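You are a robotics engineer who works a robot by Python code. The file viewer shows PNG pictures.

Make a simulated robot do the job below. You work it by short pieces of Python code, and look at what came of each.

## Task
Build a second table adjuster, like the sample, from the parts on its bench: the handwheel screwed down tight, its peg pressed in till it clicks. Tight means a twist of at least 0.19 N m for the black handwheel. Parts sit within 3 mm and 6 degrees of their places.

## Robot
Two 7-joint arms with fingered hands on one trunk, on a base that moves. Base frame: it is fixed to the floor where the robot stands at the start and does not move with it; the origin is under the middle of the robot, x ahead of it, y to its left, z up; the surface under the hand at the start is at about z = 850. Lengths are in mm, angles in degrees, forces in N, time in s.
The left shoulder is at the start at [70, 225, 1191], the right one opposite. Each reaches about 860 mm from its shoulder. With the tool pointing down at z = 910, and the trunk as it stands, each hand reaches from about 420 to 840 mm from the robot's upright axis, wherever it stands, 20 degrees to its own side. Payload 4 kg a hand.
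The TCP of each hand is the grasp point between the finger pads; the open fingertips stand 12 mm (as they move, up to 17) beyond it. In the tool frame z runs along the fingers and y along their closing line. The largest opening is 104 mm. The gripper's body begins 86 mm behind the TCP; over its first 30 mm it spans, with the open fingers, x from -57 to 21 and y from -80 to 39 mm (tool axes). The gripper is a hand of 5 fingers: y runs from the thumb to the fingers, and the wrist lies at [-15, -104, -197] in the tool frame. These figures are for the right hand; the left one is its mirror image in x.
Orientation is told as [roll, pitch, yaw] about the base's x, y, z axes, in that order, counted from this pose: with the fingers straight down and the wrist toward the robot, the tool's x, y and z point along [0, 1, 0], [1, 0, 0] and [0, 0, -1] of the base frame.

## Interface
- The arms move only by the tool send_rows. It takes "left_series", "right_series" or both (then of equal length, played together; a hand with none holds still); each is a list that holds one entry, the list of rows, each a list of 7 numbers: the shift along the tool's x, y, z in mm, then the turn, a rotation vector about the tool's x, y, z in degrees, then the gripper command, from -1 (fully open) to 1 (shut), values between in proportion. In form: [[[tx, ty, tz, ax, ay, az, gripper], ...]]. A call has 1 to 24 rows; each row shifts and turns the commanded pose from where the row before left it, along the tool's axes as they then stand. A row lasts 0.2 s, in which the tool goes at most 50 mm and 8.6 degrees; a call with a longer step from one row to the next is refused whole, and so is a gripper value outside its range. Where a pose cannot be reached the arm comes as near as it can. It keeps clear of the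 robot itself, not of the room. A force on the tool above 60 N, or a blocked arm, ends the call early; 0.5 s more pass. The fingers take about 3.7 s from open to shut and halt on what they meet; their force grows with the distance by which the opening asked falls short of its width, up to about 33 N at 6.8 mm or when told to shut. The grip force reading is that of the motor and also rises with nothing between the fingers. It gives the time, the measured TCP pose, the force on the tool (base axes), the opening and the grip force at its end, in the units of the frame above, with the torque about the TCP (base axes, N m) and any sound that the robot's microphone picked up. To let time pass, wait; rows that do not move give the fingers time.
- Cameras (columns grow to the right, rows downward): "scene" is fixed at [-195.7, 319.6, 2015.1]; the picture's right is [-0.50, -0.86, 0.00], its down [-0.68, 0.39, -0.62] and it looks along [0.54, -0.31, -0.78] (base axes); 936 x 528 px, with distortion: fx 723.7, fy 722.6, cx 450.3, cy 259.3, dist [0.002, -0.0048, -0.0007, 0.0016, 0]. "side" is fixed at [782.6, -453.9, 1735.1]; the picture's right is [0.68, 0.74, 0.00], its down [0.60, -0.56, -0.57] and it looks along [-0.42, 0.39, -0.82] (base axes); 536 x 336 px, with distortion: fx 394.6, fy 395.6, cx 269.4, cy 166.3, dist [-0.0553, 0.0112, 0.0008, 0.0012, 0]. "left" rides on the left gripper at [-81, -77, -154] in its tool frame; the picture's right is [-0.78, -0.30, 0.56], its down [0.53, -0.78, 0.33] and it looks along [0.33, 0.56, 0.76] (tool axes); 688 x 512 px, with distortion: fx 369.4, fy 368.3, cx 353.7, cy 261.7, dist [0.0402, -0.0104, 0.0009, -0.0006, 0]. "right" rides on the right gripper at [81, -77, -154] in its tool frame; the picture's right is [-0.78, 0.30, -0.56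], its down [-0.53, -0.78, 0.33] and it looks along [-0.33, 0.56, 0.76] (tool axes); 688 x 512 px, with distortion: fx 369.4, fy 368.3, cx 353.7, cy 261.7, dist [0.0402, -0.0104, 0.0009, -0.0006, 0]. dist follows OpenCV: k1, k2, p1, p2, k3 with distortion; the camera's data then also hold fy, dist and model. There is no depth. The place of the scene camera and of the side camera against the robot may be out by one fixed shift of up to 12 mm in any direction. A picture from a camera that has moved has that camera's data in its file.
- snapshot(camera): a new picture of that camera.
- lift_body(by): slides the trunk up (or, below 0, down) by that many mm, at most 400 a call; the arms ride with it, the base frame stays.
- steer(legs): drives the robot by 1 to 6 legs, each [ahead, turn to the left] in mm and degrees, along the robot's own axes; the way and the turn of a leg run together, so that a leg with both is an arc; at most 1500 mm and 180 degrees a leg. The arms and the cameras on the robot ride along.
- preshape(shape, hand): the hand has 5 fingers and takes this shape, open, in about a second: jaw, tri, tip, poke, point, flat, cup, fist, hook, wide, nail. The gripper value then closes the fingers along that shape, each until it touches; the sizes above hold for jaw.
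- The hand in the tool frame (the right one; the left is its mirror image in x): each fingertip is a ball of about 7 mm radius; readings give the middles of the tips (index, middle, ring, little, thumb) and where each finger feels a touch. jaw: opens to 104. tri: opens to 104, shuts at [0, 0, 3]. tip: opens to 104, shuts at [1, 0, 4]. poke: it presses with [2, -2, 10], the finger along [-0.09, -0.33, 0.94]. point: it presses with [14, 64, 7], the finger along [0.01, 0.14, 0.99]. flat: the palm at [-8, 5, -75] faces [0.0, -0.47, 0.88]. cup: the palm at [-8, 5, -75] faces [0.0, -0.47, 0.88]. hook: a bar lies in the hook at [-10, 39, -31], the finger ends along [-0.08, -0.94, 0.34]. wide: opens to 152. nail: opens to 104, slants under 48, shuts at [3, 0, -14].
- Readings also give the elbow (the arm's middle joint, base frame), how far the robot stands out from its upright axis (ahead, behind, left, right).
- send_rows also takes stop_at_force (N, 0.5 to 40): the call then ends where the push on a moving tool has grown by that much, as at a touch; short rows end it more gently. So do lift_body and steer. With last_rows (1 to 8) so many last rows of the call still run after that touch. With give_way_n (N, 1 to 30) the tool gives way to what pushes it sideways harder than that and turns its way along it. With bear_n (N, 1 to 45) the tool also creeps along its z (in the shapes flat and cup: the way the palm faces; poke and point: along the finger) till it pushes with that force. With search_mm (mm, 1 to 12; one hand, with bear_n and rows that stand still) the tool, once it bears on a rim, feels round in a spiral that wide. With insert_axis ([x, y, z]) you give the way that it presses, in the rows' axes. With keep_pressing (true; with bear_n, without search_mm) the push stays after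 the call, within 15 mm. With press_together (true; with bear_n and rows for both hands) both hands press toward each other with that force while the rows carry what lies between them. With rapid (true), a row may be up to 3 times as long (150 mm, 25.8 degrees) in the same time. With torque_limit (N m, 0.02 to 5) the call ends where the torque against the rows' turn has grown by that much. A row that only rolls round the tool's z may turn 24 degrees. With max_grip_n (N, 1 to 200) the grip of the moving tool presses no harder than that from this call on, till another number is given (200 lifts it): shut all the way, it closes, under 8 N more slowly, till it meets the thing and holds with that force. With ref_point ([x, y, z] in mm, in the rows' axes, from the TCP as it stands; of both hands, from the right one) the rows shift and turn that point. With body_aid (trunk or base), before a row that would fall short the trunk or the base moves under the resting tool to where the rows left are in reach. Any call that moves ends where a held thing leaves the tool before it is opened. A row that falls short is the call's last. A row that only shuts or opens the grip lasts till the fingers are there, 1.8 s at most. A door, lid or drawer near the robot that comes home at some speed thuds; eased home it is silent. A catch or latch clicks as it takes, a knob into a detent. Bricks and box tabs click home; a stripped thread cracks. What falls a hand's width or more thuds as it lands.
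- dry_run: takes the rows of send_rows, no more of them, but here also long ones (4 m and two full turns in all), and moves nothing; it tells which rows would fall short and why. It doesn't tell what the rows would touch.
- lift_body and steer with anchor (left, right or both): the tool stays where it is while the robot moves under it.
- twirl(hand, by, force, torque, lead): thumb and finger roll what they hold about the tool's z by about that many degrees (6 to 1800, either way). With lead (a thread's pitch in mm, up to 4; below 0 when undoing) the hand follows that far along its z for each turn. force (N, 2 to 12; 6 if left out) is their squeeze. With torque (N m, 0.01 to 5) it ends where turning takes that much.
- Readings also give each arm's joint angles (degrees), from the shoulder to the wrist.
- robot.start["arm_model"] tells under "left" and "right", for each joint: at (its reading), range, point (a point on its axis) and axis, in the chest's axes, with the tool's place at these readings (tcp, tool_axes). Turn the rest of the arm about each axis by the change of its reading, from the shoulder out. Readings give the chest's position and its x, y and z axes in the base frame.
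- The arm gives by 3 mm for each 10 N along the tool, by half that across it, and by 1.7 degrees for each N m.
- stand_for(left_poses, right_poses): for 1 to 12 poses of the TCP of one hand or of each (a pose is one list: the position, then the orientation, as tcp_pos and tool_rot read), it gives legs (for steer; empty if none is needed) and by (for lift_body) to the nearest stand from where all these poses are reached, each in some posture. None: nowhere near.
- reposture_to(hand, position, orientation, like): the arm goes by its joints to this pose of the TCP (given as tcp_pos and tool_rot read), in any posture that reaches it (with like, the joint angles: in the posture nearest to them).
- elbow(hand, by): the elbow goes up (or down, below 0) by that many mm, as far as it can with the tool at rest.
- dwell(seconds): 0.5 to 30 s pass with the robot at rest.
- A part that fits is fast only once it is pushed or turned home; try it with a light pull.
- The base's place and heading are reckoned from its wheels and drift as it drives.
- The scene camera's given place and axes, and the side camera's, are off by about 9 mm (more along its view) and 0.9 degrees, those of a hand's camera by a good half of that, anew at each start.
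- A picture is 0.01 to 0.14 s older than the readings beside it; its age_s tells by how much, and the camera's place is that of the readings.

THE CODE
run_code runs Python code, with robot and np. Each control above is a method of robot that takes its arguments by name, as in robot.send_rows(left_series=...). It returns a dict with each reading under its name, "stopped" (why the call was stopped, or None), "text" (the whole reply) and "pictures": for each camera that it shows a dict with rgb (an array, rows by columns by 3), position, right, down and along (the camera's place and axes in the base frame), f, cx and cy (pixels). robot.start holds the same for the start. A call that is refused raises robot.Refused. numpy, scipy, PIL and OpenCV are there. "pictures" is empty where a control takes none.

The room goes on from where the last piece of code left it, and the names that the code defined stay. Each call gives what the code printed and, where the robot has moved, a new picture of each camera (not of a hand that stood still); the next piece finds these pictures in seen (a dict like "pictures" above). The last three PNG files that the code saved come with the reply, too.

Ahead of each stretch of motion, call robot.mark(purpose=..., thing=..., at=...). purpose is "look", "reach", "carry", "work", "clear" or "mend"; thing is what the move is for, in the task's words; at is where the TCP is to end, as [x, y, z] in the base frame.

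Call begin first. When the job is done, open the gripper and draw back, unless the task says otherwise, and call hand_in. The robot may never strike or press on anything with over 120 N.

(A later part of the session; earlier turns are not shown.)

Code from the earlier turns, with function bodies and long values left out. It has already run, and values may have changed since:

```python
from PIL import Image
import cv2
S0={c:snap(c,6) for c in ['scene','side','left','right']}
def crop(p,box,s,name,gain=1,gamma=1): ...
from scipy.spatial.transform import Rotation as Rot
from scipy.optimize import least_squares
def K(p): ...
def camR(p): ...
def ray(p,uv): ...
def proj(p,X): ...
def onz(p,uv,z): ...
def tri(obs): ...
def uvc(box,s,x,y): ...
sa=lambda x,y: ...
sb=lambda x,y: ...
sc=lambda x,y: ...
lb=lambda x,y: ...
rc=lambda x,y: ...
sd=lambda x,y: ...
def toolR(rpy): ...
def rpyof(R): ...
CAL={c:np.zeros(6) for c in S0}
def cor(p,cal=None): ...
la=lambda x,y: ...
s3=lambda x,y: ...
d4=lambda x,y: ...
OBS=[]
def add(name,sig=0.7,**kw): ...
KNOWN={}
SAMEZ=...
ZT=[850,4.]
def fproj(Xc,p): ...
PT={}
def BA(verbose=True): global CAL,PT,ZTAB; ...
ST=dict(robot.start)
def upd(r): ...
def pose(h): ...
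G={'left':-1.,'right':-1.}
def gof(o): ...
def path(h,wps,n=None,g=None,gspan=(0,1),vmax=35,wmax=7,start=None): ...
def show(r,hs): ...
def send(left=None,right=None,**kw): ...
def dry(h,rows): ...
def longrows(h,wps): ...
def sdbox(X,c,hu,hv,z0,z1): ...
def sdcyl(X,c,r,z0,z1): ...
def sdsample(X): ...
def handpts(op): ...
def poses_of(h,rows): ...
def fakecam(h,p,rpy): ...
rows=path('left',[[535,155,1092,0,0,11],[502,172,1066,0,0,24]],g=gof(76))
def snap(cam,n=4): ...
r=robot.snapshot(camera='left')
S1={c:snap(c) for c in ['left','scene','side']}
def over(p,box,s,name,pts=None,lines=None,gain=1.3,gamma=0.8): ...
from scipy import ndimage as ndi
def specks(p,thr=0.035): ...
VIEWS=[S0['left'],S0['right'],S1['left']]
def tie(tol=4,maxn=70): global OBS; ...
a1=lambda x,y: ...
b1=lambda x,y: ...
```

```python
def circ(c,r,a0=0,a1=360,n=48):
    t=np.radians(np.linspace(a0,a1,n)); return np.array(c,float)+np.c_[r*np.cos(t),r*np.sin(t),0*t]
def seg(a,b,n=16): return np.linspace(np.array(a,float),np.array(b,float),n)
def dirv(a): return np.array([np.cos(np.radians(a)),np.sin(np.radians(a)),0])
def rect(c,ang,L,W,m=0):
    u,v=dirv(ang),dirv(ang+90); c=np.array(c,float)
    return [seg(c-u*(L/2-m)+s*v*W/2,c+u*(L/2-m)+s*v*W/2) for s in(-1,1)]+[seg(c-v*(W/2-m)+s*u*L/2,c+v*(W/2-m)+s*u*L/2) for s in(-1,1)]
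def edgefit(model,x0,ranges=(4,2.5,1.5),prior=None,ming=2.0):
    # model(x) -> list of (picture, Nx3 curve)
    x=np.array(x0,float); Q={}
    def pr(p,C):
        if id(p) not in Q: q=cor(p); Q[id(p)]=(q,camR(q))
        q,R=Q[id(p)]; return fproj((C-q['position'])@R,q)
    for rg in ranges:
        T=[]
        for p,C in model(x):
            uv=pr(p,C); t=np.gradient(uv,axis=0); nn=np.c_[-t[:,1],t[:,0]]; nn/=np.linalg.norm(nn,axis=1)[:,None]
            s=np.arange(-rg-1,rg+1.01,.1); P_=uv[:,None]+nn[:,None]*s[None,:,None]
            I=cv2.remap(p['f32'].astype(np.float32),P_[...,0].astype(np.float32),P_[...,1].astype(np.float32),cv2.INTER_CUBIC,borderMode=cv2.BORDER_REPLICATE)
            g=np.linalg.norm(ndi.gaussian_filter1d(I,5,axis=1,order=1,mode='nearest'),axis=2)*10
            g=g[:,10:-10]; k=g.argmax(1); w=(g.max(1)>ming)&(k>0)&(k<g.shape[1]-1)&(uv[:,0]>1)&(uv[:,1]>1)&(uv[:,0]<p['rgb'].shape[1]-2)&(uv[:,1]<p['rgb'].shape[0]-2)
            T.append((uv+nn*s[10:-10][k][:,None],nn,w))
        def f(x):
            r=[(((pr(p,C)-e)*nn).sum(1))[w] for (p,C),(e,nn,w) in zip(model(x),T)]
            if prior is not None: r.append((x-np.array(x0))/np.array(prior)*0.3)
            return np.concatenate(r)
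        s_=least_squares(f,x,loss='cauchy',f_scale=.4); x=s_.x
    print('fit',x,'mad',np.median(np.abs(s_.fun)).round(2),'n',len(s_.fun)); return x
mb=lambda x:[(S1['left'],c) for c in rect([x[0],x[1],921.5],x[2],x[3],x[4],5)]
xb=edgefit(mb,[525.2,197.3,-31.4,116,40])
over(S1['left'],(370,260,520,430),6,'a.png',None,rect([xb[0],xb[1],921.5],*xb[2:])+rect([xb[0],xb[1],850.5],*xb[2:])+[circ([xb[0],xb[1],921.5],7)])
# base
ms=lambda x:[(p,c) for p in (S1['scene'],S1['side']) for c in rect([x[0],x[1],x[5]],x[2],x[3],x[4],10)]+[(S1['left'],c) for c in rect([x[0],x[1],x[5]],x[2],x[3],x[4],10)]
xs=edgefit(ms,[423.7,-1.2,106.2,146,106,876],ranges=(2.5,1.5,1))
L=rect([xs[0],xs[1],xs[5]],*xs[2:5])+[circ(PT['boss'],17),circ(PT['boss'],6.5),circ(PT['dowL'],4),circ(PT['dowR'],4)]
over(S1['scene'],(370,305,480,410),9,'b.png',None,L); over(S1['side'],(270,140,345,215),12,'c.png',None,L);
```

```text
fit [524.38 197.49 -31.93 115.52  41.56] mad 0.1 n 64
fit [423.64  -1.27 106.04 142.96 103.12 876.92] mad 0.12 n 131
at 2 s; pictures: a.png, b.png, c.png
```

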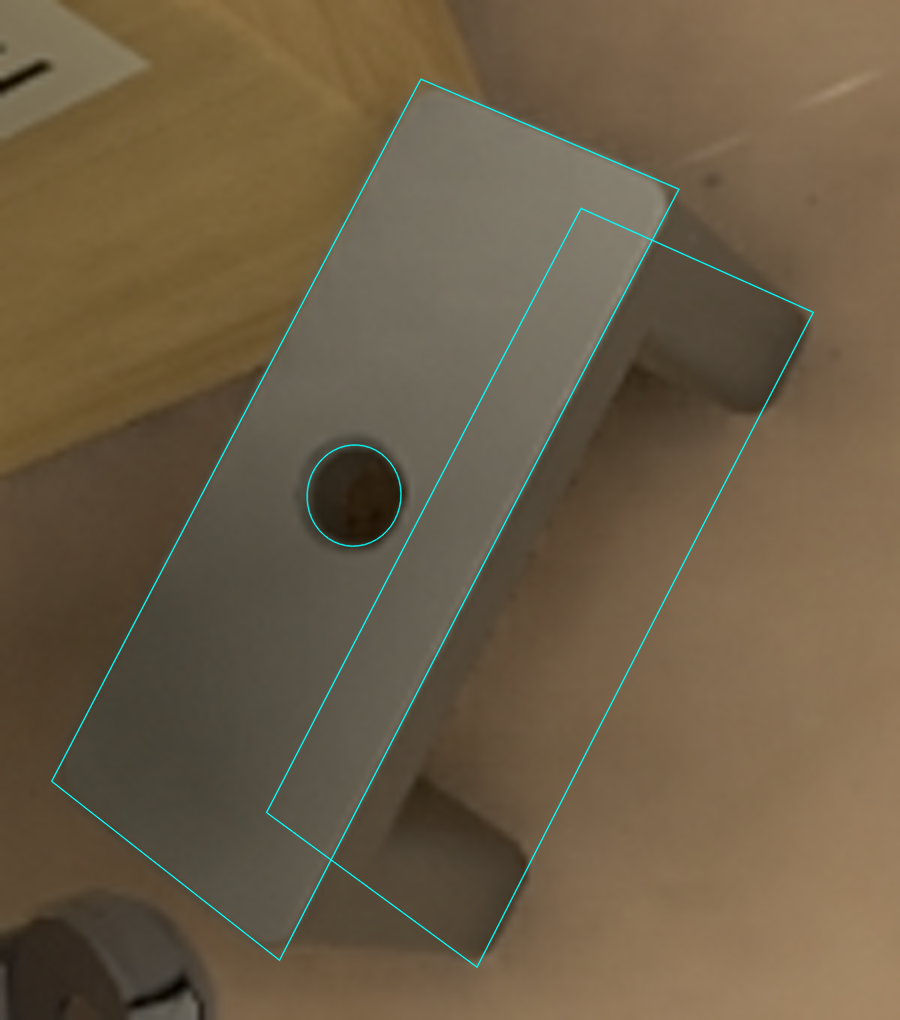

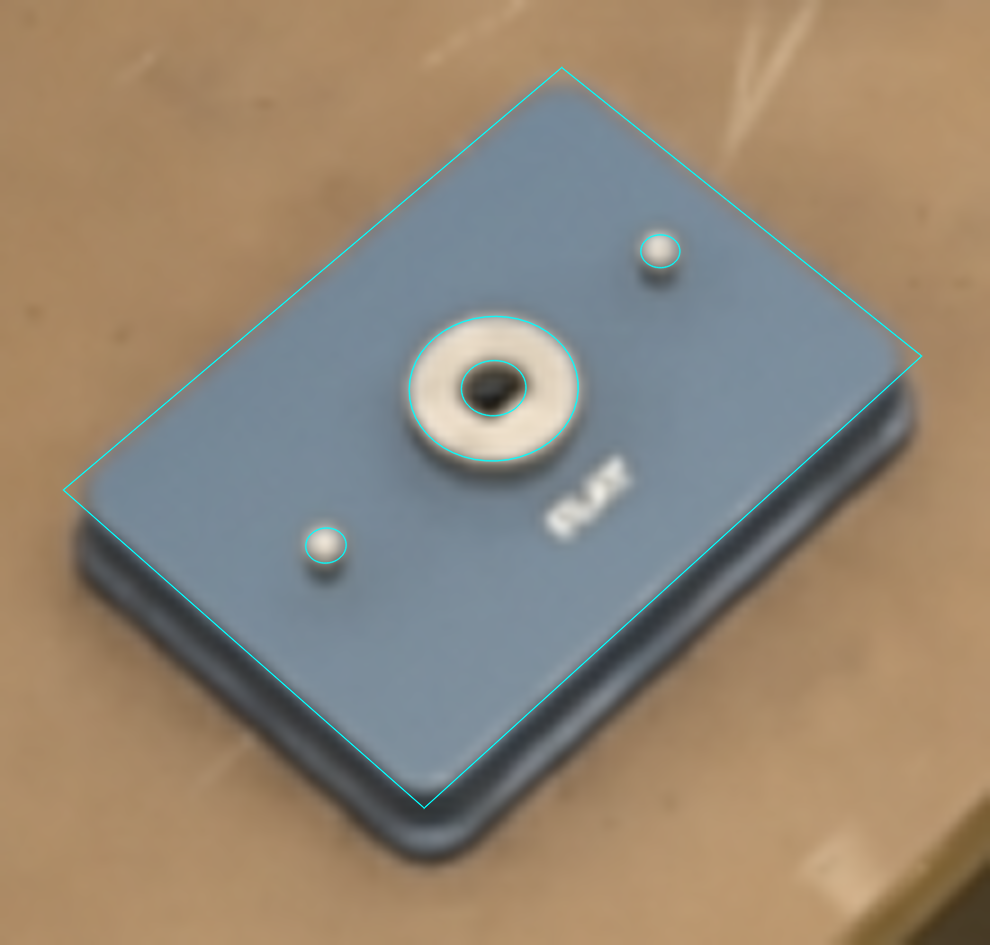

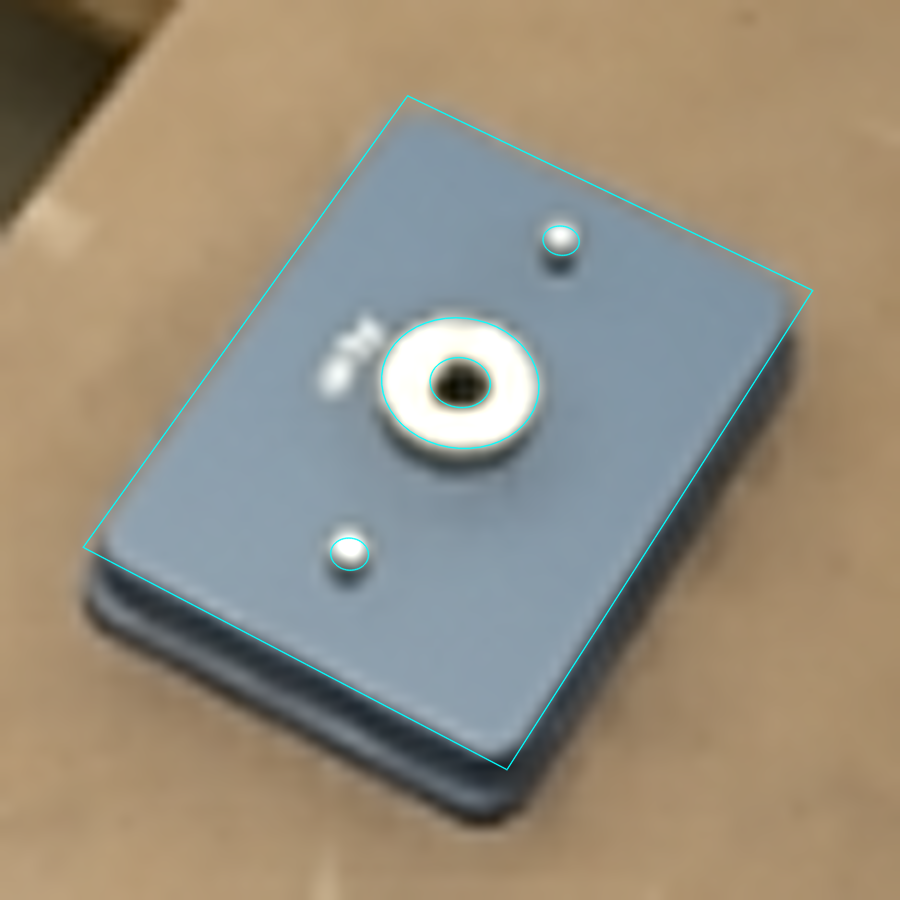

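```python
PC=(PT['pl_top2']+PT['pl_top3'])/2
gb=np.r_[524.6,197.4,0]+13*dirv(148.1); print(gb)
rows=path('left',[[500,196,1010,0,0,48],[gb[0]-4,gb[1],945,0,0,58.1]],g=gof(58),gspan=(0,.7))
print([sdsample(handpts(o)@R.T+p).min().round(1) for p,R,o in poses_of('left',rows)])
r=send(left=rows); print(r['left_fingertips'])
```

```text
[513.56 204.27   0.  ]
[np.float64(24.7), np.float64(19.3), np.float64(16.6), np.float64(16.8), np.float64(17.4), np.float64(15.5), np.float64(11.6), np.float64(8.8)]
t 4.0 stopped: None
left tcp_pos=[508.5, 204.7, 941.6] tool_rot=[0.3, 0.1, 58.6] force=[0.6, -1.0, -0.9] ft_torque=[-0.02, 0.01, 0.02] opening=58.2 gripper_force=0.1 joint angles=[88.8, 38.3, -97.8, 112.6, 58.5, -107.7, 130.5]
  | left joints allow a turn about the tool's z of: [280.0, -50.0]
[[-5.6, 35.2, 3.6], [11.3, 36.3, 4.8], [27.0, 37.4, -0.2], [43.1, 38.2, -12.3], [0.2, -36.8, 3.1]]
at 4 s; pictures: scene, left, side
```

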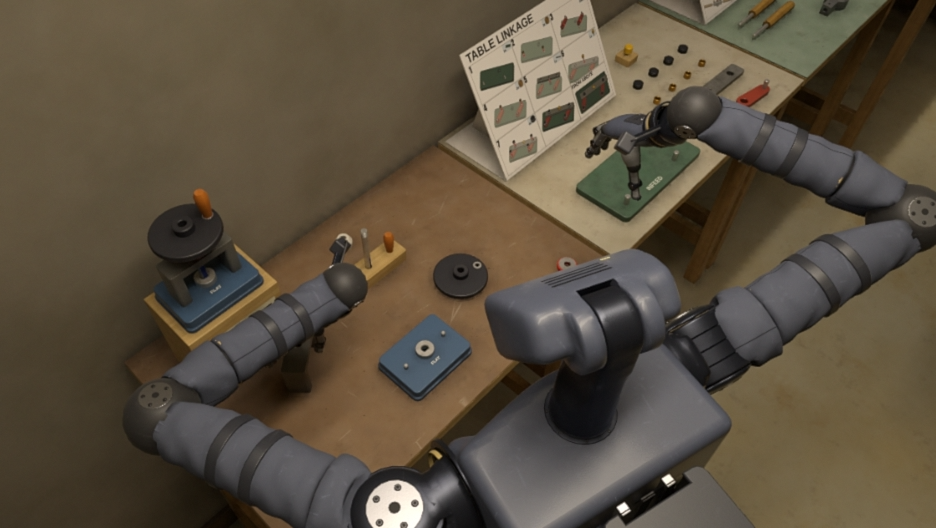

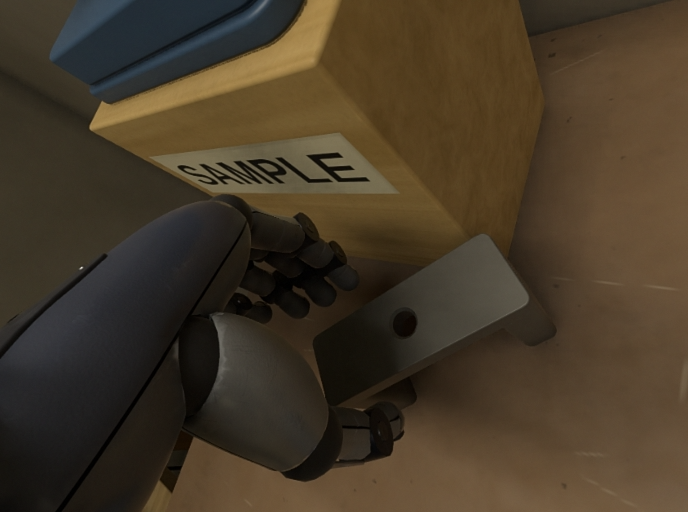

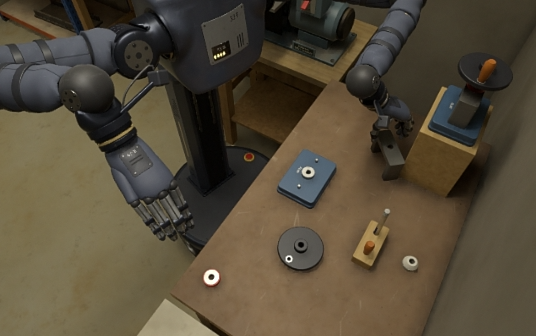

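```python
S2={c:snap(c) for c in ['left']}
def camintool(p,st,h):
    R=toolR(st[h+'_tool_rot']); return R.T@(p['position']-st[h+'_tcp_pos']),R.T@camR(p)
for p,st in((robot.start['pictures']['left'],robot.start),(S0['left'],robot.start),(S1['left'],S1['left']['st']),(r['pictures']['left'],r),(S2['left'],r)):
    t,Rc=camintool(p,st,'left'); print(t,np.degrees(Rot.from_matrix(Rc).as_rotvec()))
CT={h:camintool(robot.start['pictures'][h],robot.start,h) for h in('left','right')}
def toolfrom(p):
    t,Rc=CT[p['cam']]; R=camR(p)@Rc.T; return p['position']-R@t,R
p_,R_=toolfrom(S2['left']); print(p_,rpyof(R_))
mb=lambda x:[(S2['left'],c) for c in rect([x[0],x[1],921.5],x[2],x[3],x[4],5)]
xb=edgefit(mb,[524.6,197.4,-31.9,116,42],ranges=(6,3,1.5),ming=1)
over(S2['left'],(290,210,570,430),5,'a.png',PT,rect([xb[0],xb[1],921.5],*xb[2:])+rect([xb[0],xb[1],850.5],*xb[2:]),gain=1.6);
```

```text
Traceback (most recent call last):
  File "code14", line 5, in <module>
    for p,st in((robot.start['pictures']['left'],robot.start),(S0['left'],robot.start),(S1['left'],S1['left']['st']),(r['pictures']['left'],r),(S2['left'],r)):
                                                                                                                      ~~~~~~~~~~~~~^^^^^^^^
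KeyError: 'left'
at 4 s; pictures: none, as the robot has not moved
```

```python
print(r['pictures'].keys())
for p,st in((robot.start['pictures']['left'],robot.start),(S0['left'],robot.start),(S1['left'],S1['left']['st']),(seen['left'],r),(S2['left'],r)):
    t,Rc=camintool(p,st,'left'); print(t,np.degrees(Rot.from_matrix(Rc).as_rotvec()))
CT={h:camintool(robot.start['pictures'][h],robot.start,h) for h in('left','right')}
def toolfrom(p):
    t,Rc=CT[p['cam']]; R=camR(p)@Rc.T; return p['position']-R@t,R
p_,R_=toolfrom(S2['left']); print(p_,rpyof(R_))
mb=lambda x:[(S2['left'],c) for c in rect([x[0],x[1],921.5],x[2],x[3],x[4],5)]
xb=edgefit(mb,[524.6,197.4,-31.9,116,42],ranges=(6,3,1.5),ming=1)
over(S2['left'],(290,210,570,430),5,'a.png',PT,rect([xb[0],xb[1],921.5],*xb[2:])+rect([xb[0],xb[1],850.5],*xb[2:]),gain=1.6);
```

```text
dict_keys([])
[ -78.93  -77.37 -153.5 ] [ -38.5   -38.61 -143.67]
[ -78.93  -77.37 -153.5 ] [ -38.5   -38.61 -143.67]
[ -79.28  -77.87 -152.23] [ -38.83  -38.26 -143.67]
[ -81.12  -76.91 -154.39] [ -38.47  -38.44 -143.66]
[ -81.12  -76.91 -154.39] [ -38.47  -38.44 -143.66]
[510.42 203.7  942.33] [ 0.32  0.23 58.58]
fit [529.33 195.83 -31.93 120.64  41.87] mad 0.14 n 59
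at 4 s; pictures: a.png
```

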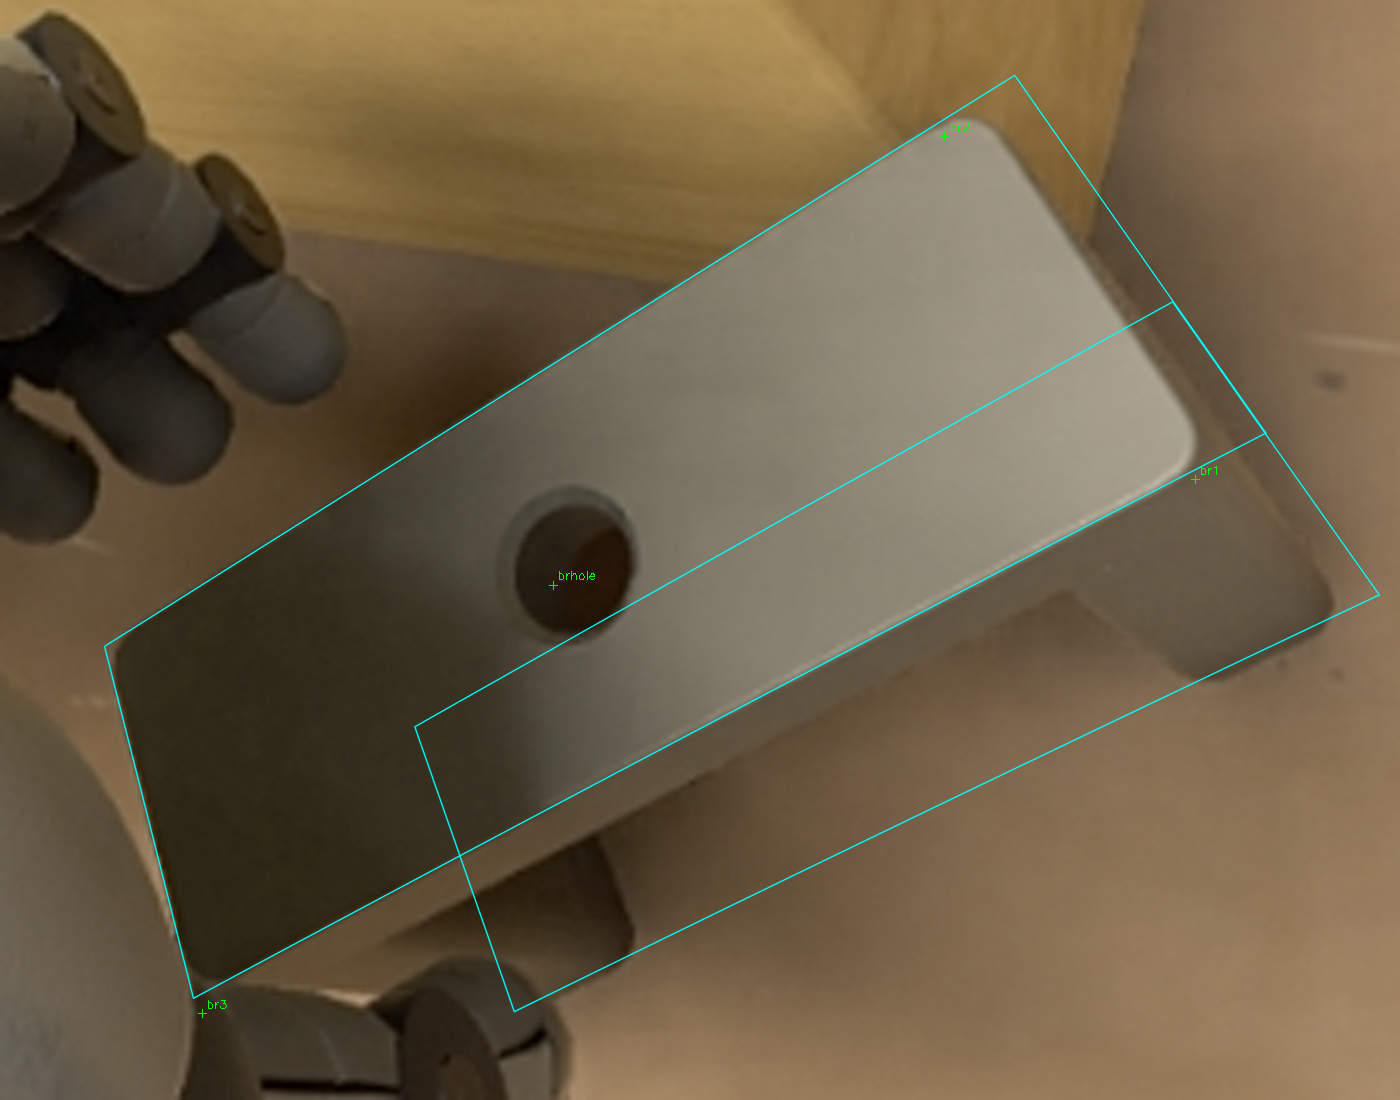

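```python
CT['left']=(np.array([-81.,-77,-154]),CT['left'][1]); CT['right']=(np.array([81.,-77,-154]),CT['right'][1])
for p in(S0['left'],S1['left'],S2['left']):
    p_,R_=toolfrom(p); print(p_,rpyof(R_))
VIEWS.append(S2['left'])
OBS.append(('brhole',S2['left'],uvc((290,210),5,568,564),.5))
OBS=[o for o in OBS if o[0] not in('br1','br2','br3','T_pl1')]; SAMEZ=[s for s in SAMEZ if not s[0].startswith('br')]
for k in('br1','br2','br3','T_pl1'): PT.pop(k)
tie(4); BA()
mb=lambda x:[(p,c) for p in(S1['left'],S2['left']) for c in rect([x[0],x[1],x[5]],x[2],x[3],x[4],5)]
xb=edgefit(mb,[*PT['brhole'][:2],-31.9,116,42,PT['brhole'][2]],ranges=(3,2,1.5),ming=1)
over(S2['left'],(290,20,688,512),3,'a.png',PT,rect([xb[0],xb[1],xb[5]],*xb[2:5])+rect([xb[0],xb[1],ZTAB],*xb[2:5]),gain=1.6);
```

```text
[ 604.83  152.77 1108.01] [0.1 0.1 0. ]
[ 499.06  174.78 1066.27] [ 0.08 -0.12 23.92]
[508.46 204.46 941.85] [ 0.32  0.23 58.58]
specks [31, 35, 26, 17] ties 24 [21, 7, 16, 8]
cost 21.067502086541907 n 140 zt 849.5386853317856 2.162537452660895
scene [ 4.17 -1.57  1.87  0.12  0.26  0.04] [5.2  5.09 3.45 0.22 0.22 0.17]
side [-3.59  0.37 -5.69 -0.05 -0.19 -0.34] [4.39 4.77 2.84 0.28 0.26 0.21]
left [-0.1  -3.65  9.27  0.33 -0.16  0.39] [1.36 1.19 1.66 0.15 0.15 0.18]
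right [-0.73  0.4  -0.68 -0.24 -0.07  0.12] [2.03 1.91 2.01 0.2  0.21 0.2 ]
Lindex [ 663.11  144.98 1106.21] [1.38 1.45 1.45]
Lthumb [ 546.25  150.76 1106.86] [1.39 1.44 1.44]
Rindex [ 477.3  -361.57 1153.98] [1.41 1.39 1.43]
Rthumb [ 360.06 -367.96 1154.47] [1.38 1.39 1.42]
blk1 [668.19  33.14 878.92] [1.31 1.03 2.45]
blk2 [624.28  20.22 878.94] [1.16 0.96 2.44]
blk3 [654.52 -83.23 878.97] [1.64 1.36 2.43]
blk4 [697.91 -71.01 878.99] [1.86 1.54 2.46]
boss [425.72   0.48 889.28] [1.22 1.13 2.41]
brhole [527.85 198.98 921.87] [0.91 0.95 2.29]
cone [754.14  11.69 871.14] [1.34 1.11 2.39]
dowL [412.6   46.08 885.61] [1.22 1.14 2.28]
dowR [439.2  -46.14 885.62] [1.22 1.15 2.28]
hub [ 553.71 -152.55  879.37] [1.27 1.09 2.23]
peg [669.73 -53.92 928.4 ] [1.21 1.09 2.2 ]
peghole [ 556.85 -193.31  865.44] [1.37 1.16 2.32]
pl_top1 [ 707.39  230.47 1038.67] [1.67 1.57 2.35]
pl_top2 [ 582.    193.83 1038.64] [1.08 1.3  2.36]
pl_top3 [ 659.06  397.29 1038.65] [2.28 2.09 2.38]
red [ 469.07 -353.84  862.19] [1.67 1.6  2.58]
shaft [653.66   1.21 987.83] [1.02 0.95 2.12]
speg [ 632.8   255.79 1241.59] [2.24 2.07 2.62]
fit [527.38 201.48 -32.09 118.61  42.51 917.7 ] mad 0.19 n 127
at 4 s; pictures: a.png
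```

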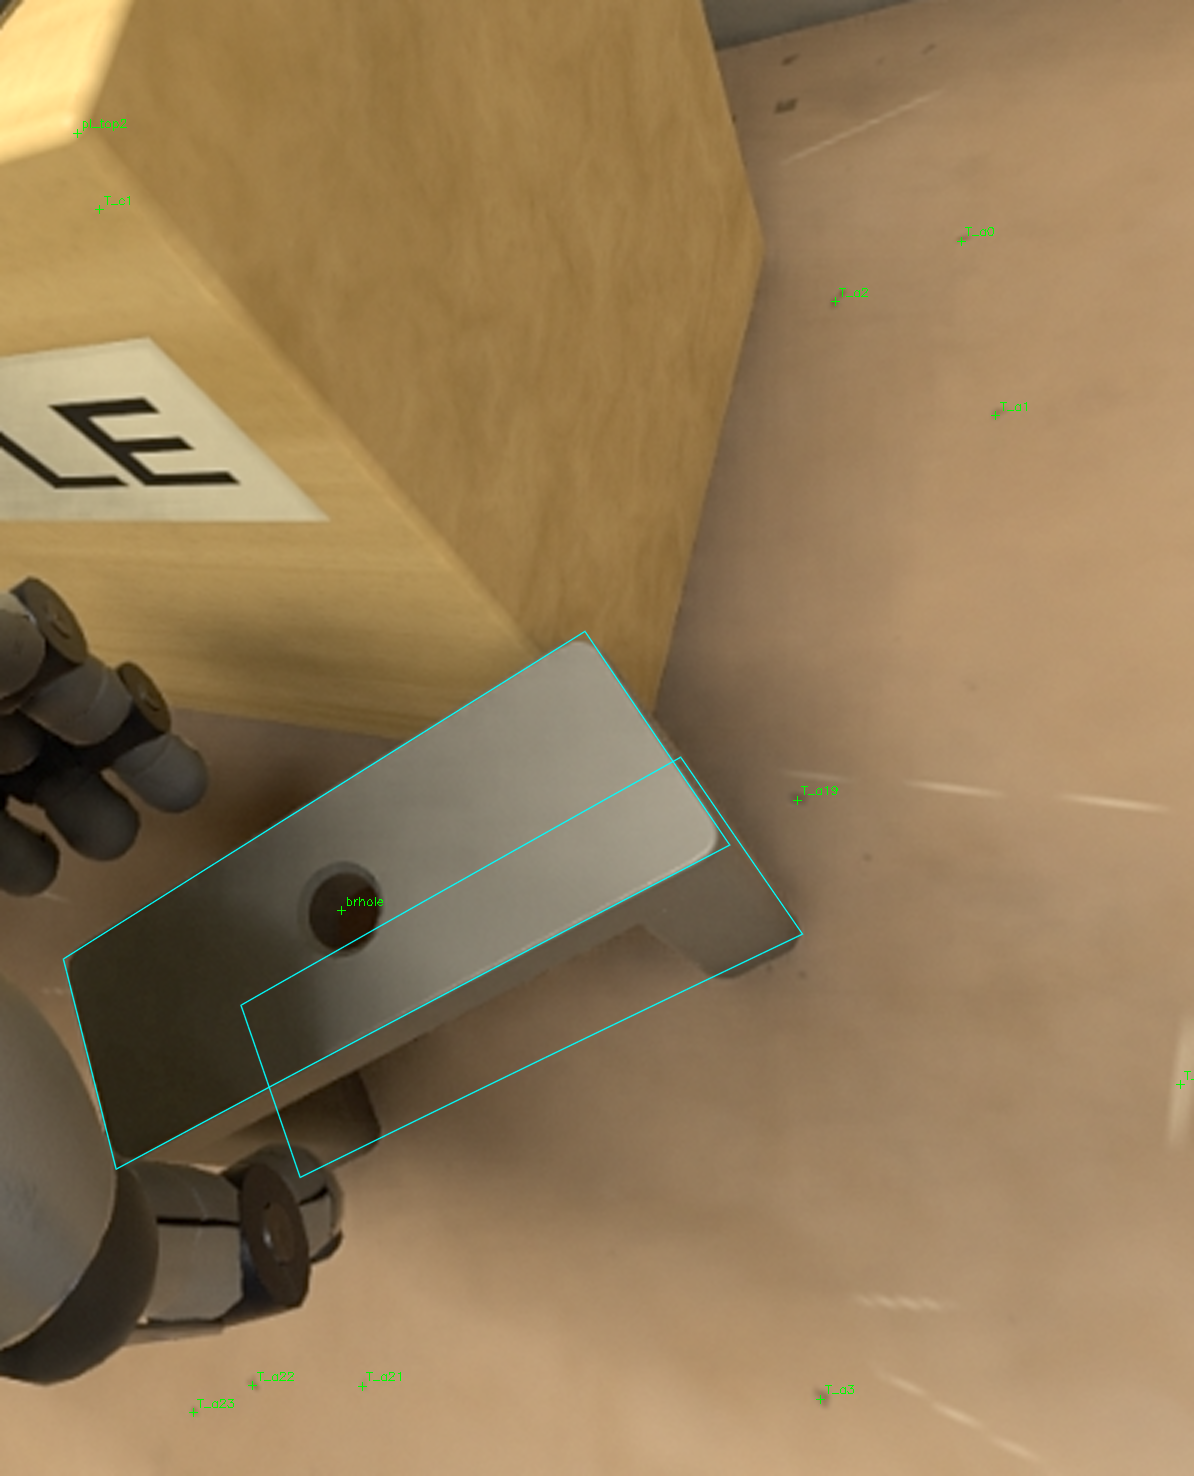

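```python
def sph(p,X,r):
    q=cor(p); d=X-q['position']; d/=np.linalg.norm(d); a=np.cross(d,[0,0,1]); a/=np.linalg.norm(a); b=np.cross(d,a); t=np.linspace(0,2*np.pi,40)
    return X+r*(np.cos(t)[:,None]*a+np.sin(t)[:,None]*b)
def tipsW(p,tips):
    p_,R_=toolfrom(p); return np.array(tips)@R_.T+p_
T=tipsW(S2['left'],ST['left_fingertips']); A=over(S2['left'],(240,220,440,490),4,'a.png',None,[sph(S2['left'],t,6.5) for t in T],gain=1.8)
T=tipsW(S0['left'],robot.start['left_fingertips']); B=over(S0['left'],(240,220,440,512),4,'b.png',None,[sph(S0['left'],t,6.5) for t in T],gain=1.8)
T=tipsW(S0['right'],robot.start['right_fingertips']); B=over(S0['right'],(270,200,470,492),4,'c.png',None,[sph(S0['right'],t,6.5) for t in T],gain=1.3)
```

```text
at 4 s; pictures: a.png, b.png, c.png
```

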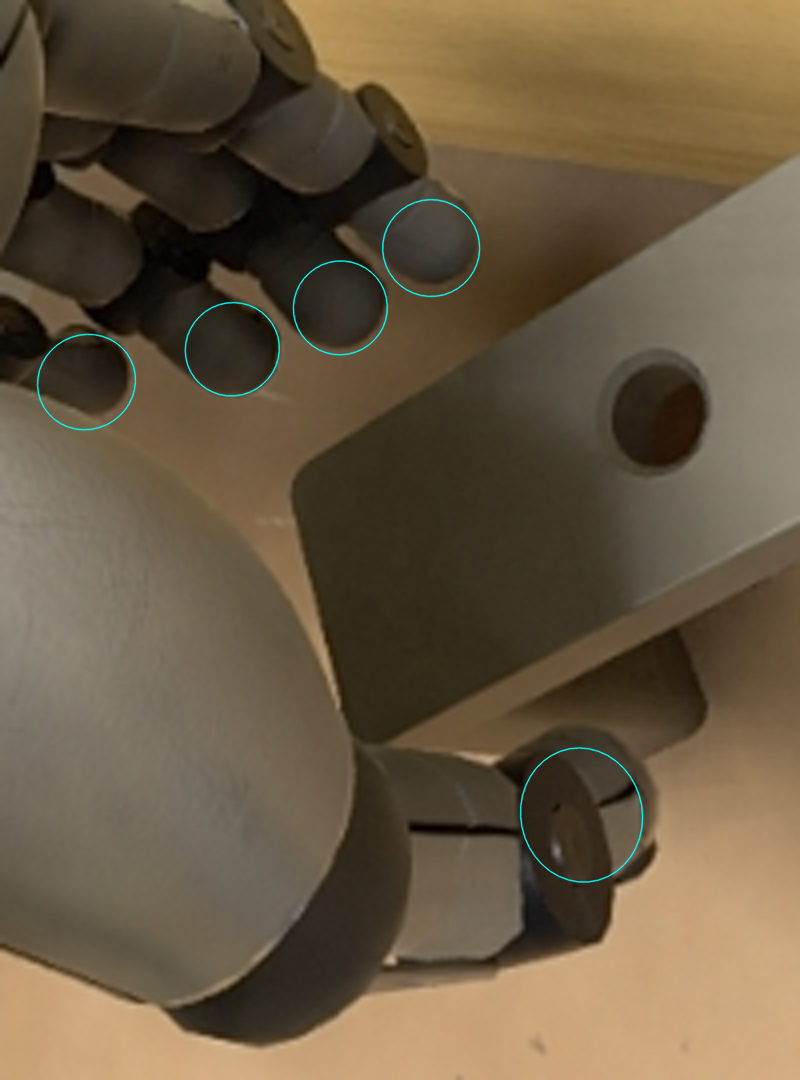

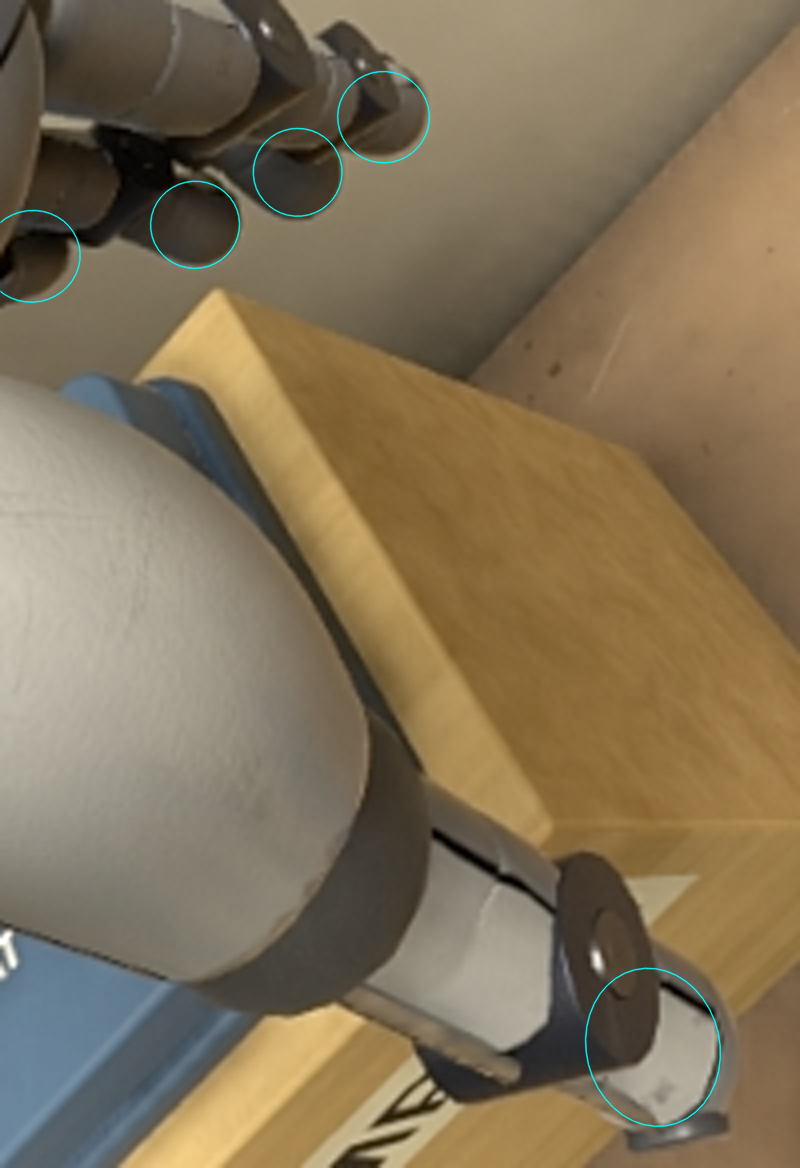

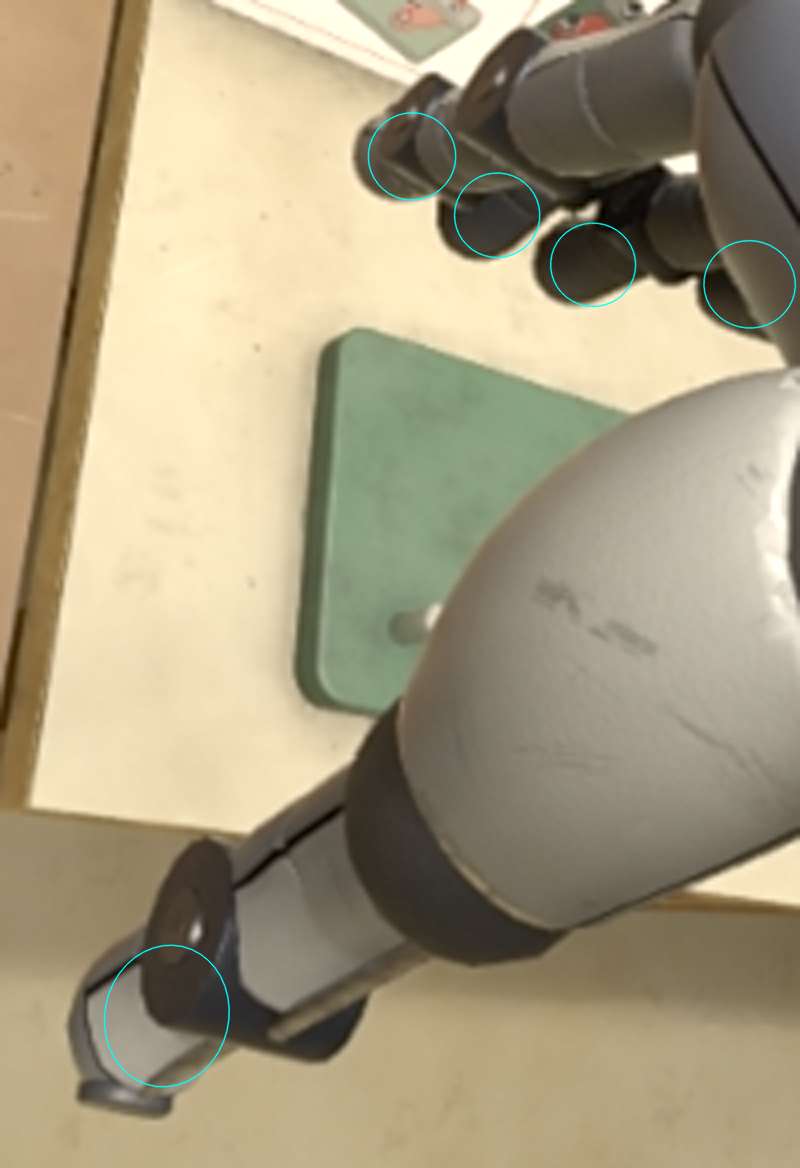

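```python
TOOLOBS=[]
def addtips(p,tips,offs,sig=1.2):
    uv=proj(cor(p),tipsW(p,tips))
    for i,o in offs.items(): TOOLOBS.append((p['cam'],np.array(tips[i]),uv[i]+o,sig*(1.5 if i==4 else 1)))
addtips(S2['left'],ST['left_fingertips'],{0:(-.5,-2.3),1:(-1,-1.5),2:(0,0),4:(0,-1.5)})
addtips(S0['left'],robot.start['left_fingertips'],{0:(-1,-2),1:(0,0),2:(0,-.5),4:(0,0)})
addtips(S0['right'],robot.start['right_fingertips'],{0:(-3.5,0),1:(-4,.7),2:(-4,0),4:(-5,3)})
from scipy.sparse import lil_matrix
def BA(verbose=True):
    global CAL,PT,ZTAB
    names=sorted({o[0] for o in OBS}); cams=list(CAL); idx={n:i for i,n in enumerate(names)}
    X0=[]
    for n in names:
        ob=[(cor(o[1]),o[2]) for o in OBS if o[0]==n]
        X0.append(PT[n] if n in PT else KNOWN[n][0] if n in KNOWN else onz(*ob[0],850) if (n.startswith('T_') or len(ob)<2) else tri(ob)[0])
    pics=list({id(o[1]):o[1] for o in OBS}.values()); pi={id(p):i for i,p in enumerate(pics)}
    Rg=np.array([camR(p) for p in pics]); Pg=np.array([p['position'] for p in pics]); ci=np.array([cams.index(p['cam']) for p in pics])
    sv=np.array([[1,1,1,.13,.13,.13] if p['cam'] in('left','right') else [.02,.02,.02,.002,.002,.002] for p in pics])
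    oi=np.array([idx[o[0]] for o in OBS]); oj=np.array([pi[id(o[1])] for o in OBS]); uv=np.array([o[2] for o in OBS]); sg=np.array([o[3] for o in OBS])
    I={k:np.array([o[1][k] for o in OBS]) for k in('f','fy','cx','cy')}; I['dist']=np.array([o[1]['dist'] for o in OBS]).T
    tc=np.array([cams.index(t[0]) for t in TOOLOBS]); tX=np.array([CT[t[0]][1].T@(t[1]-CT[t[0]][0]) for t in TOOLOBS]); tuv=np.array([t[2] for t in TOOLOBS]); ts=np.array([t[3] for t in TOOLOBS])
    sc_=np.array([[3,3,5,.35,.35,.35] if c in('left','right') else [8,8,10,.6,.6,.6] for c in cams])
    x0=np.r_[np.concatenate([CAL[c] for c in cams]),850,np.zeros(6*len(pics)),np.ravel(X0)]; n0=25+6*len(pics)
    ti=[idx[n] for n in names if n.startswith('T_')]; za=[idx[a] for a,b in SAMEZ]; zb=[idx[b] for a,b in SAMEZ]
    def f(x,det=False):
        cal=x[:24].reshape(4,6); zt=x[24]; e=x[25:n0].reshape(-1,6); X=x[n0:].reshape(-1,3); d=cal[ci]+e
        R2=Rg@Rot.from_rotvec(np.radians(d[:,3:])).as_matrix(); P2=Pg+np.einsum('nij,nj->ni',Rg,d[:,:3])
        res=fproj(np.einsum('ni,nij->nj',X[oi]-P2[oj],R2[oj]),I)-uv
        if det: return res
        rt=fproj(np.einsum('ni,nij->nj',tX-cal[tc,:3],Rot.from_rotvec(np.radians(cal[tc,3:])).as_matrix()),S0['left'])-tuv
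        r=[(res/sg[:,None]).ravel(),(rt/ts[:,None]).ravel(),(e/sv).ravel(),(cal/sc_).ravel(),(X[za,2]-X[zb,2])/.4,(X[ti,2]-zt)/.2,[(zt-ZT[0])/ZT[1]]]
        r+=[(X[idx[n]]-v)/s for n,(v,s) in KNOWN.items() if n in idx]
        return np.concatenate(r)
    s=least_squares(f,x0,loss='cauchy',f_scale=3,x_scale='jac',max_nfev=40); x=s.x
    CAL={c:x[6*i:6*i+6] for i,c in enumerate(cams)}; ZTAB=x[24]; PT=dict(zip(names,x[n0:].reshape(-1,3)))
    for j,p in enumerate(pics): p['e']=x[25+6*j:31+6*j]
    sd_=np.sqrt(np.diag(np.linalg.pinv(s.jac.T@s.jac)))
    print('cost',round(s.cost,1),'n',len(s.fun)-len(x),'zt',ZTAB.round(2),sd_[24].round(2))
    for i,c in enumerate(cams): print(c,CAL[c],sd_[6*i:6*i+6])
    for p in pics[-3:]: print(' view',p['cam'],p['e'])
    for n in names:
        if (verbose is True and not n.startswith('T_')) or (isinstance(verbose,list) and n in verbose): print(n,PT[n],sd_[n0+3*idx[n]:n0+3*idx[n]+3])
    for o,r_ in zip(OBS,f(x,True)):
        if np.abs(r_).max()>3*o[3]: print('  outlier',o[1]['cam'],o[0],r_)
def cor(p,cal=None):
    d=(cal or CAL)[p['cam']]+p.get('e',0)
    R=camR(p); R2=R@Rot.from_rotvec(np.radians(d[3:])).as_matrix()
    q=dict(p); q['position']=np.array(p['position'])+R@d[:3]; q['right'],q['down'],q['along']=R2.T
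    return q
def toolfrom(p):
    q=cor(p,{p['cam']:np.zeros(6)}); t,Rc=CT[p['cam']]; R=camR(q)@Rc.T; return q['position']-R@t,R
KEY=['boss','brhole','cone','dowL','dowR','hub','peg','peghole','red','shaft']
BA(KEY)
for p in(S0['left'],S1['left'],S2['left'],S0['right']):
    p_,R_=toolfrom(p); print(p_,rpyof(R_))
xb=edgefit(mb,[*PT['brhole'][:2],-31.9,116,42,PT['brhole'][2]],ranges=(3,2,1.5),ming=1)
```

```text
cost 19.5 n 164 zt 848.77 1.75
scene [ 4.33 -0.98  0.93  0.14  0.26 -0.05] [5.06 5.05 3.55 0.21 0.21 0.14]
side [-3.21  0.72 -6.75 -0.07 -0.24 -0.4 ] [4.25 4.78 2.73 0.28 0.25 0.19]
left [-0.05 -3.13  9.73  0.31 -0.13  0.33] [0.61 0.65 0.91 0.16 0.16 0.15]
right [ 1.57  0.2   0.12 -0.22 -0.1   0.05] [0.89 0.9  1.27 0.2  0.21 0.17]
 view right [-0.61  0.18 -0.26 -0.03 -0.09 -0.02]
 view left [ 0.2  -0.65  0.3   0.09  0.08 -0.02]
 view left [ 0.1   0.36  0.3   0.01 -0.04  0.04]
boss [425.61   0.02 888.5 ] [1.17 1.08 2.11]
brhole [527.56 198.94 921.08] [0.76 1.12 1.64]
cone [754.42  11.68 870.25] [1.5  1.   1.89]
dowL [412.41  45.67 884.82] [1.16 1.11 1.96]
dowR [439.18 -46.65 884.83] [1.18 1.07 1.96]
hub [ 554.04 -153.07  878.69] [1.24 0.96 1.92]
peg [670.   -54.08 927.71] [1.32 1.   1.71]
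peghole [ 557.23 -193.91  864.73] [1.34 0.99 2.04]
red [ 469.55 -354.89  861.55] [1.45 1.35 2.47]
shaft [653.8    1.16 987.11] [1.12 0.87 1.62]
[ 604.48  152.74 1108.48] [0.15 0.12 0.05]
[ 500.07  174.41 1066.05] [-0.02 -0.15 23.86]
[508.14 204.57 941.54] [ 0.37  0.21 58.56]
[ 418.17 -367.48 1156.43] [0.05 0.08 0.03]
fit [527.04 199.23 -32.06 115.82  41.59 920.94] mad 0.1 n 128
at 4 s; pictures: none, as the robot has not moved
```

```python
CMD={'left':(np.array([508.7,204.5,942.0]),np.array([.3,.2,58.5])),'right':(np.array([418.4,-367.5,1156.4]),np.array([0.,0,0]))}
def pose(h): return CMD[h][0].copy(),CMD[h][1].copy()
def meas(h): return np.array(ST[h+'_tcp_pos'],float),np.array(ST[h+'_tool_rot'],float)
def send(left=None,right=None,blend=0.25,**kw):
    a={};end={}
    for h,x in(('left',left),('right',right)):
        if x is not None: a[h+'_series']=[x]; end[h]=poses_of(h,x)[-1]
    r=upd(robot.send_rows(**a,**kw))
    for h in end:
        G[h]=a[h+'_series'][0][-1][6]; p,rr=end[h][0],rpyof(end[h][1]); mp,mr=meas(h)
        print(h,'meas-cmd',mp-p,mr-rr)
        if r['stopped'] or any(k in kw for k in('bear_n','give_way_n','ref_point')) or np.linalg.norm(mp-p)>8: CMD[h]=(mp,mr)
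        else: CMD[h]=(p+blend*(mp-p),rr+blend*(mr-rr))
    show(r,list(end)); return r
gb=np.r_[527.2,199.1,915]+14*dirv(147.9)
robot.mark(purpose='reach',thing='bridge',at=gb.tolist())
rows=path('left',[[gb[0]-1,gb[1]-.3,931,0,0,57.9],[*gb,0,0,57.9]],n=5)
r=send(left=rows)
r=send(left=[[0,0,0,0,0,0,1]],max_grip_n=20,blend=0); print(r['text'])
```

```text
left meas-cmd [ 0.36 -0.24  2.2 ] [ 0.1  0.1 -0.2]
t 5.4 stopped: None
left tcp_pos=[515.7, 206.3, 917.2] tool_rot=[0.1, 0.1, 57.7] force=[-0.6, -0.3, 0.8] ft_torque=[0.02, -0.01, -0.01] opening=58.2 gripper_force=0.2 joint angles=[89.4, 37.8, -103.0, 110.8, 57.2, -102.4, 131.3]
  | left joints allow a turn about the tool's z of: [280.0, -50.0]
left meas-cmd [-0.63 -0.38  2.25] [-0.03  0.17 -0.35]
t 7.0 stopped: None
left tcp_pos=[514.8, 206.1, 917.8] tool_rot=[0.0, 0.2, 57.5] force=[-0.5, -0.3, -0.7] ft_torque=[-0.01, -0.01, -0.1] opening=34.2 gripper_force=20.3 joint angles=[89.3, 37.8, -103.1, 110.8, 57.1, -102.3, 131.2]
  | left_mean force: [0.07, 0.18, 0.01]
  | left_touch: [[-5.8, 20.9, 4.8], [10.9, 20.3, 4.2], [26.4, 20.4, 0.3], -, [0.4, -20.7, 2.9]]
  | right_mean force: [-0.03, 0.27, -0.36]
  | left joints allow a turn about the tool's z of: [280.0, -50.0]
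clock: 7.0
left_tcp_pos: [514.8, 206.1, 917.8]
left_tool_rot: [0.0, 0.2, 57.5]
left_force: [-0.5, -0.3, -0.7]
left_mean force: [0.07, 0.18, 0.01]
left_ft_torque: [-0.01, -0.01, -0.1]
left_opening: 34.2
left_gripper_force: 20.3
left_shape: jaw
left_fingertips: [[-5.8, 24.8, 4.5], [11.8, 25.6, 4.9], [27.2, 24.5, -0.2], [41.7, 20.3, -12.3], [0.3, -25.7, 2.9]]
left_touch: [[-5.8, 20.9, 4.8], [10.9, 20.3, 4.2], [26.4, 20.4, 0.3], -, [0.4, -20.7, 2.9]]
left_joint angles: [89.3, 37.8, -103.1, 110.8, 57.1, -102.3, 131.2]
left_elbow: [342.1, 411.1, 1182.6]
right_tcp_pos: [419.2, -367.9, 1156.3]
right_tool_rot: [0.0, 0.0, 0.0]
right_force: [-0.6, 0.9, 0.4]
right_mean force: [-0.03, 0.27, -0.36]
right_ft_torque: [-0.02, 0.04, 0.01]
right_opening: 103.8
right_gripper_force: 0.1
right_shape: jaw
right_fingertips: [[6.1, 57.9, 2.8], [-11.2, 58.9, 3.4], [-28.2, 59.2, -0.1], [-42.8, 57.6, -18.9], [-0.3, -59.1, 2.1]]
right_joint angles: [20.8, 108.2, 2.7, 124.7, 96.9, -68.6, 36.4]
right_elbow: [53.5, -539.1, 1292.9]
left joints allow a turn about the tool's z of: [280.0, -50.0]
trunk travel left (down, up): [-686.0, 254.0]
robot x, y, heading: [-0.4, 3.3, -0.1]
stands out: [556.0, 270.0, 481.0, 616.0]
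chest position: [0.2, 0.4, 1189.6]
chest axes: [[1.0, -0.0001, -0.0002], [0.0001, 1.0, 0.0001], [0.0002, -0.0001, 1.0]]
at 7 s; pictures: scene, left, side
```

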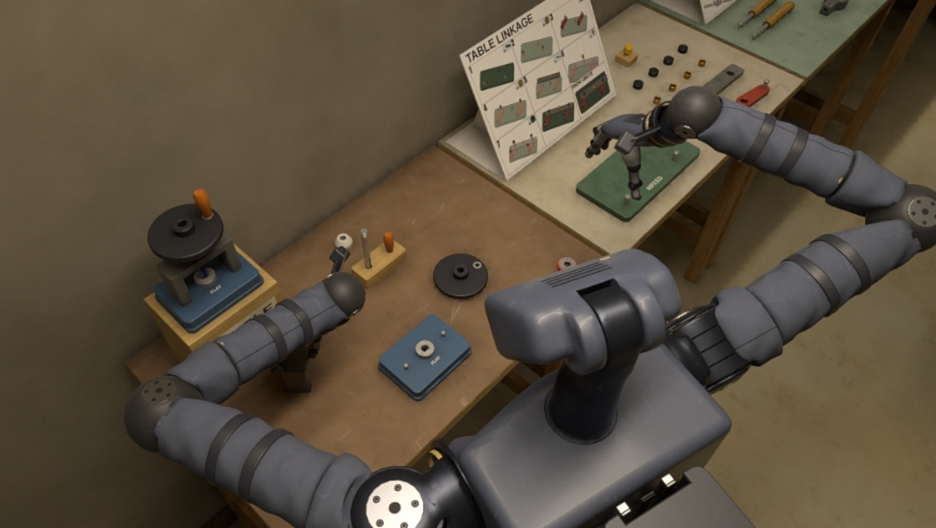

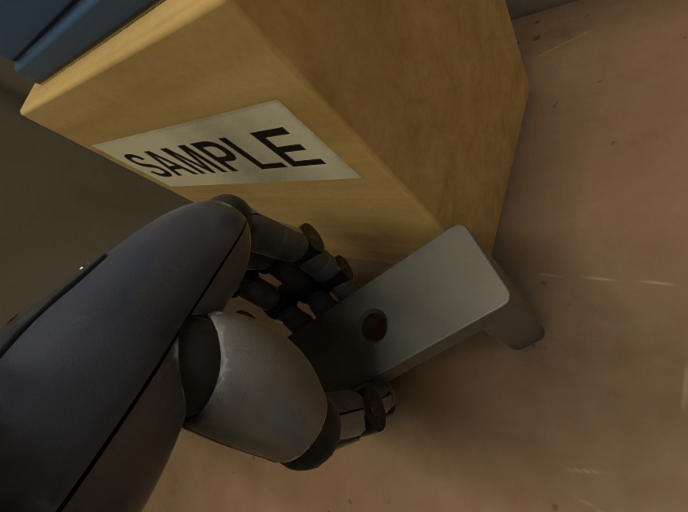

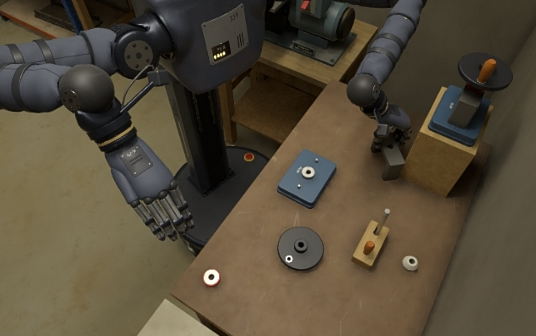

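```python
S3={'left':snap('left')}
CMD['left']=(np.array([515.3,206.3,916.8]),np.array([0.05,.1,57.8]))
robot.mark(purpose='carry',thing='bridge',at=[421.7,13.4,944])
rows=path('left',[[506,202,936,0,0,57],[472,165,968,0,0,48],[430,60,975,0,0,24],[421.7,13.4,964,0,0,16.1]],n=12)
bp=np.array([[x-14,y,z] for x in(-58,0,58) for y in(-21,21) for z in(-4,68)])
for p,R,o in poses_of('left',rows): print(p,sdsample(bp@R.T+p).min().round(1),sdsample(handpts(42)@R.T+p).min().round(1))
r=send(left=rows)
```

```text
[510.38 204.42 928.24] 9.3 12.3
[502.33 199.52 941.04] 15.4 21.2
[489.98 188.06 955.11] 34.7 36.0
[476.01 170.99 966.32] 62.1 55.2
[464.48 152.07 969.85] 90.1 71.7
[453.71 130.15 972.15] 116.0 92.9
[444.1  106.48 973.77] 138.6 116.3
[436.17  82.83 974.7 ] 157.1 134.3
[430.22  60.92 975.  ] 168.6 145.9
[426.06  41.52 972.51] 179.9 155.0
[423.3   25.23 967.8 ] 190.2 163.7
[421.7  13.4 964. ] 197.9 170.8
left meas-cmd [ 42.7 137.3   5.4] [-0.4 -0.1 28.7]
t 8.3 stopped: stopped in row 6 (left hand): the held thing left the tool; the commanded pose is now the measured one
left tcp_pos=[464.4, 150.7, 969.4] tool_rot=[-0.4, -0.1, 44.8] force=[-0.4, -0.2, 0.7] ft_torque=[0.0, -0.01, -0.01] opening=8.2 gripper_force=0.1 joint angles=[100.6, 33.3, -106.2, 123.6, 64.9, -102.5, 134.0]
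  | left joints allow a turn about the tool's z of: [290.0, -50.0]
  | stopped in row 6 (left hand): the held thing left the tool; the commanded pose is now the measured one
at 8 s; pictures: scene, left, side
```

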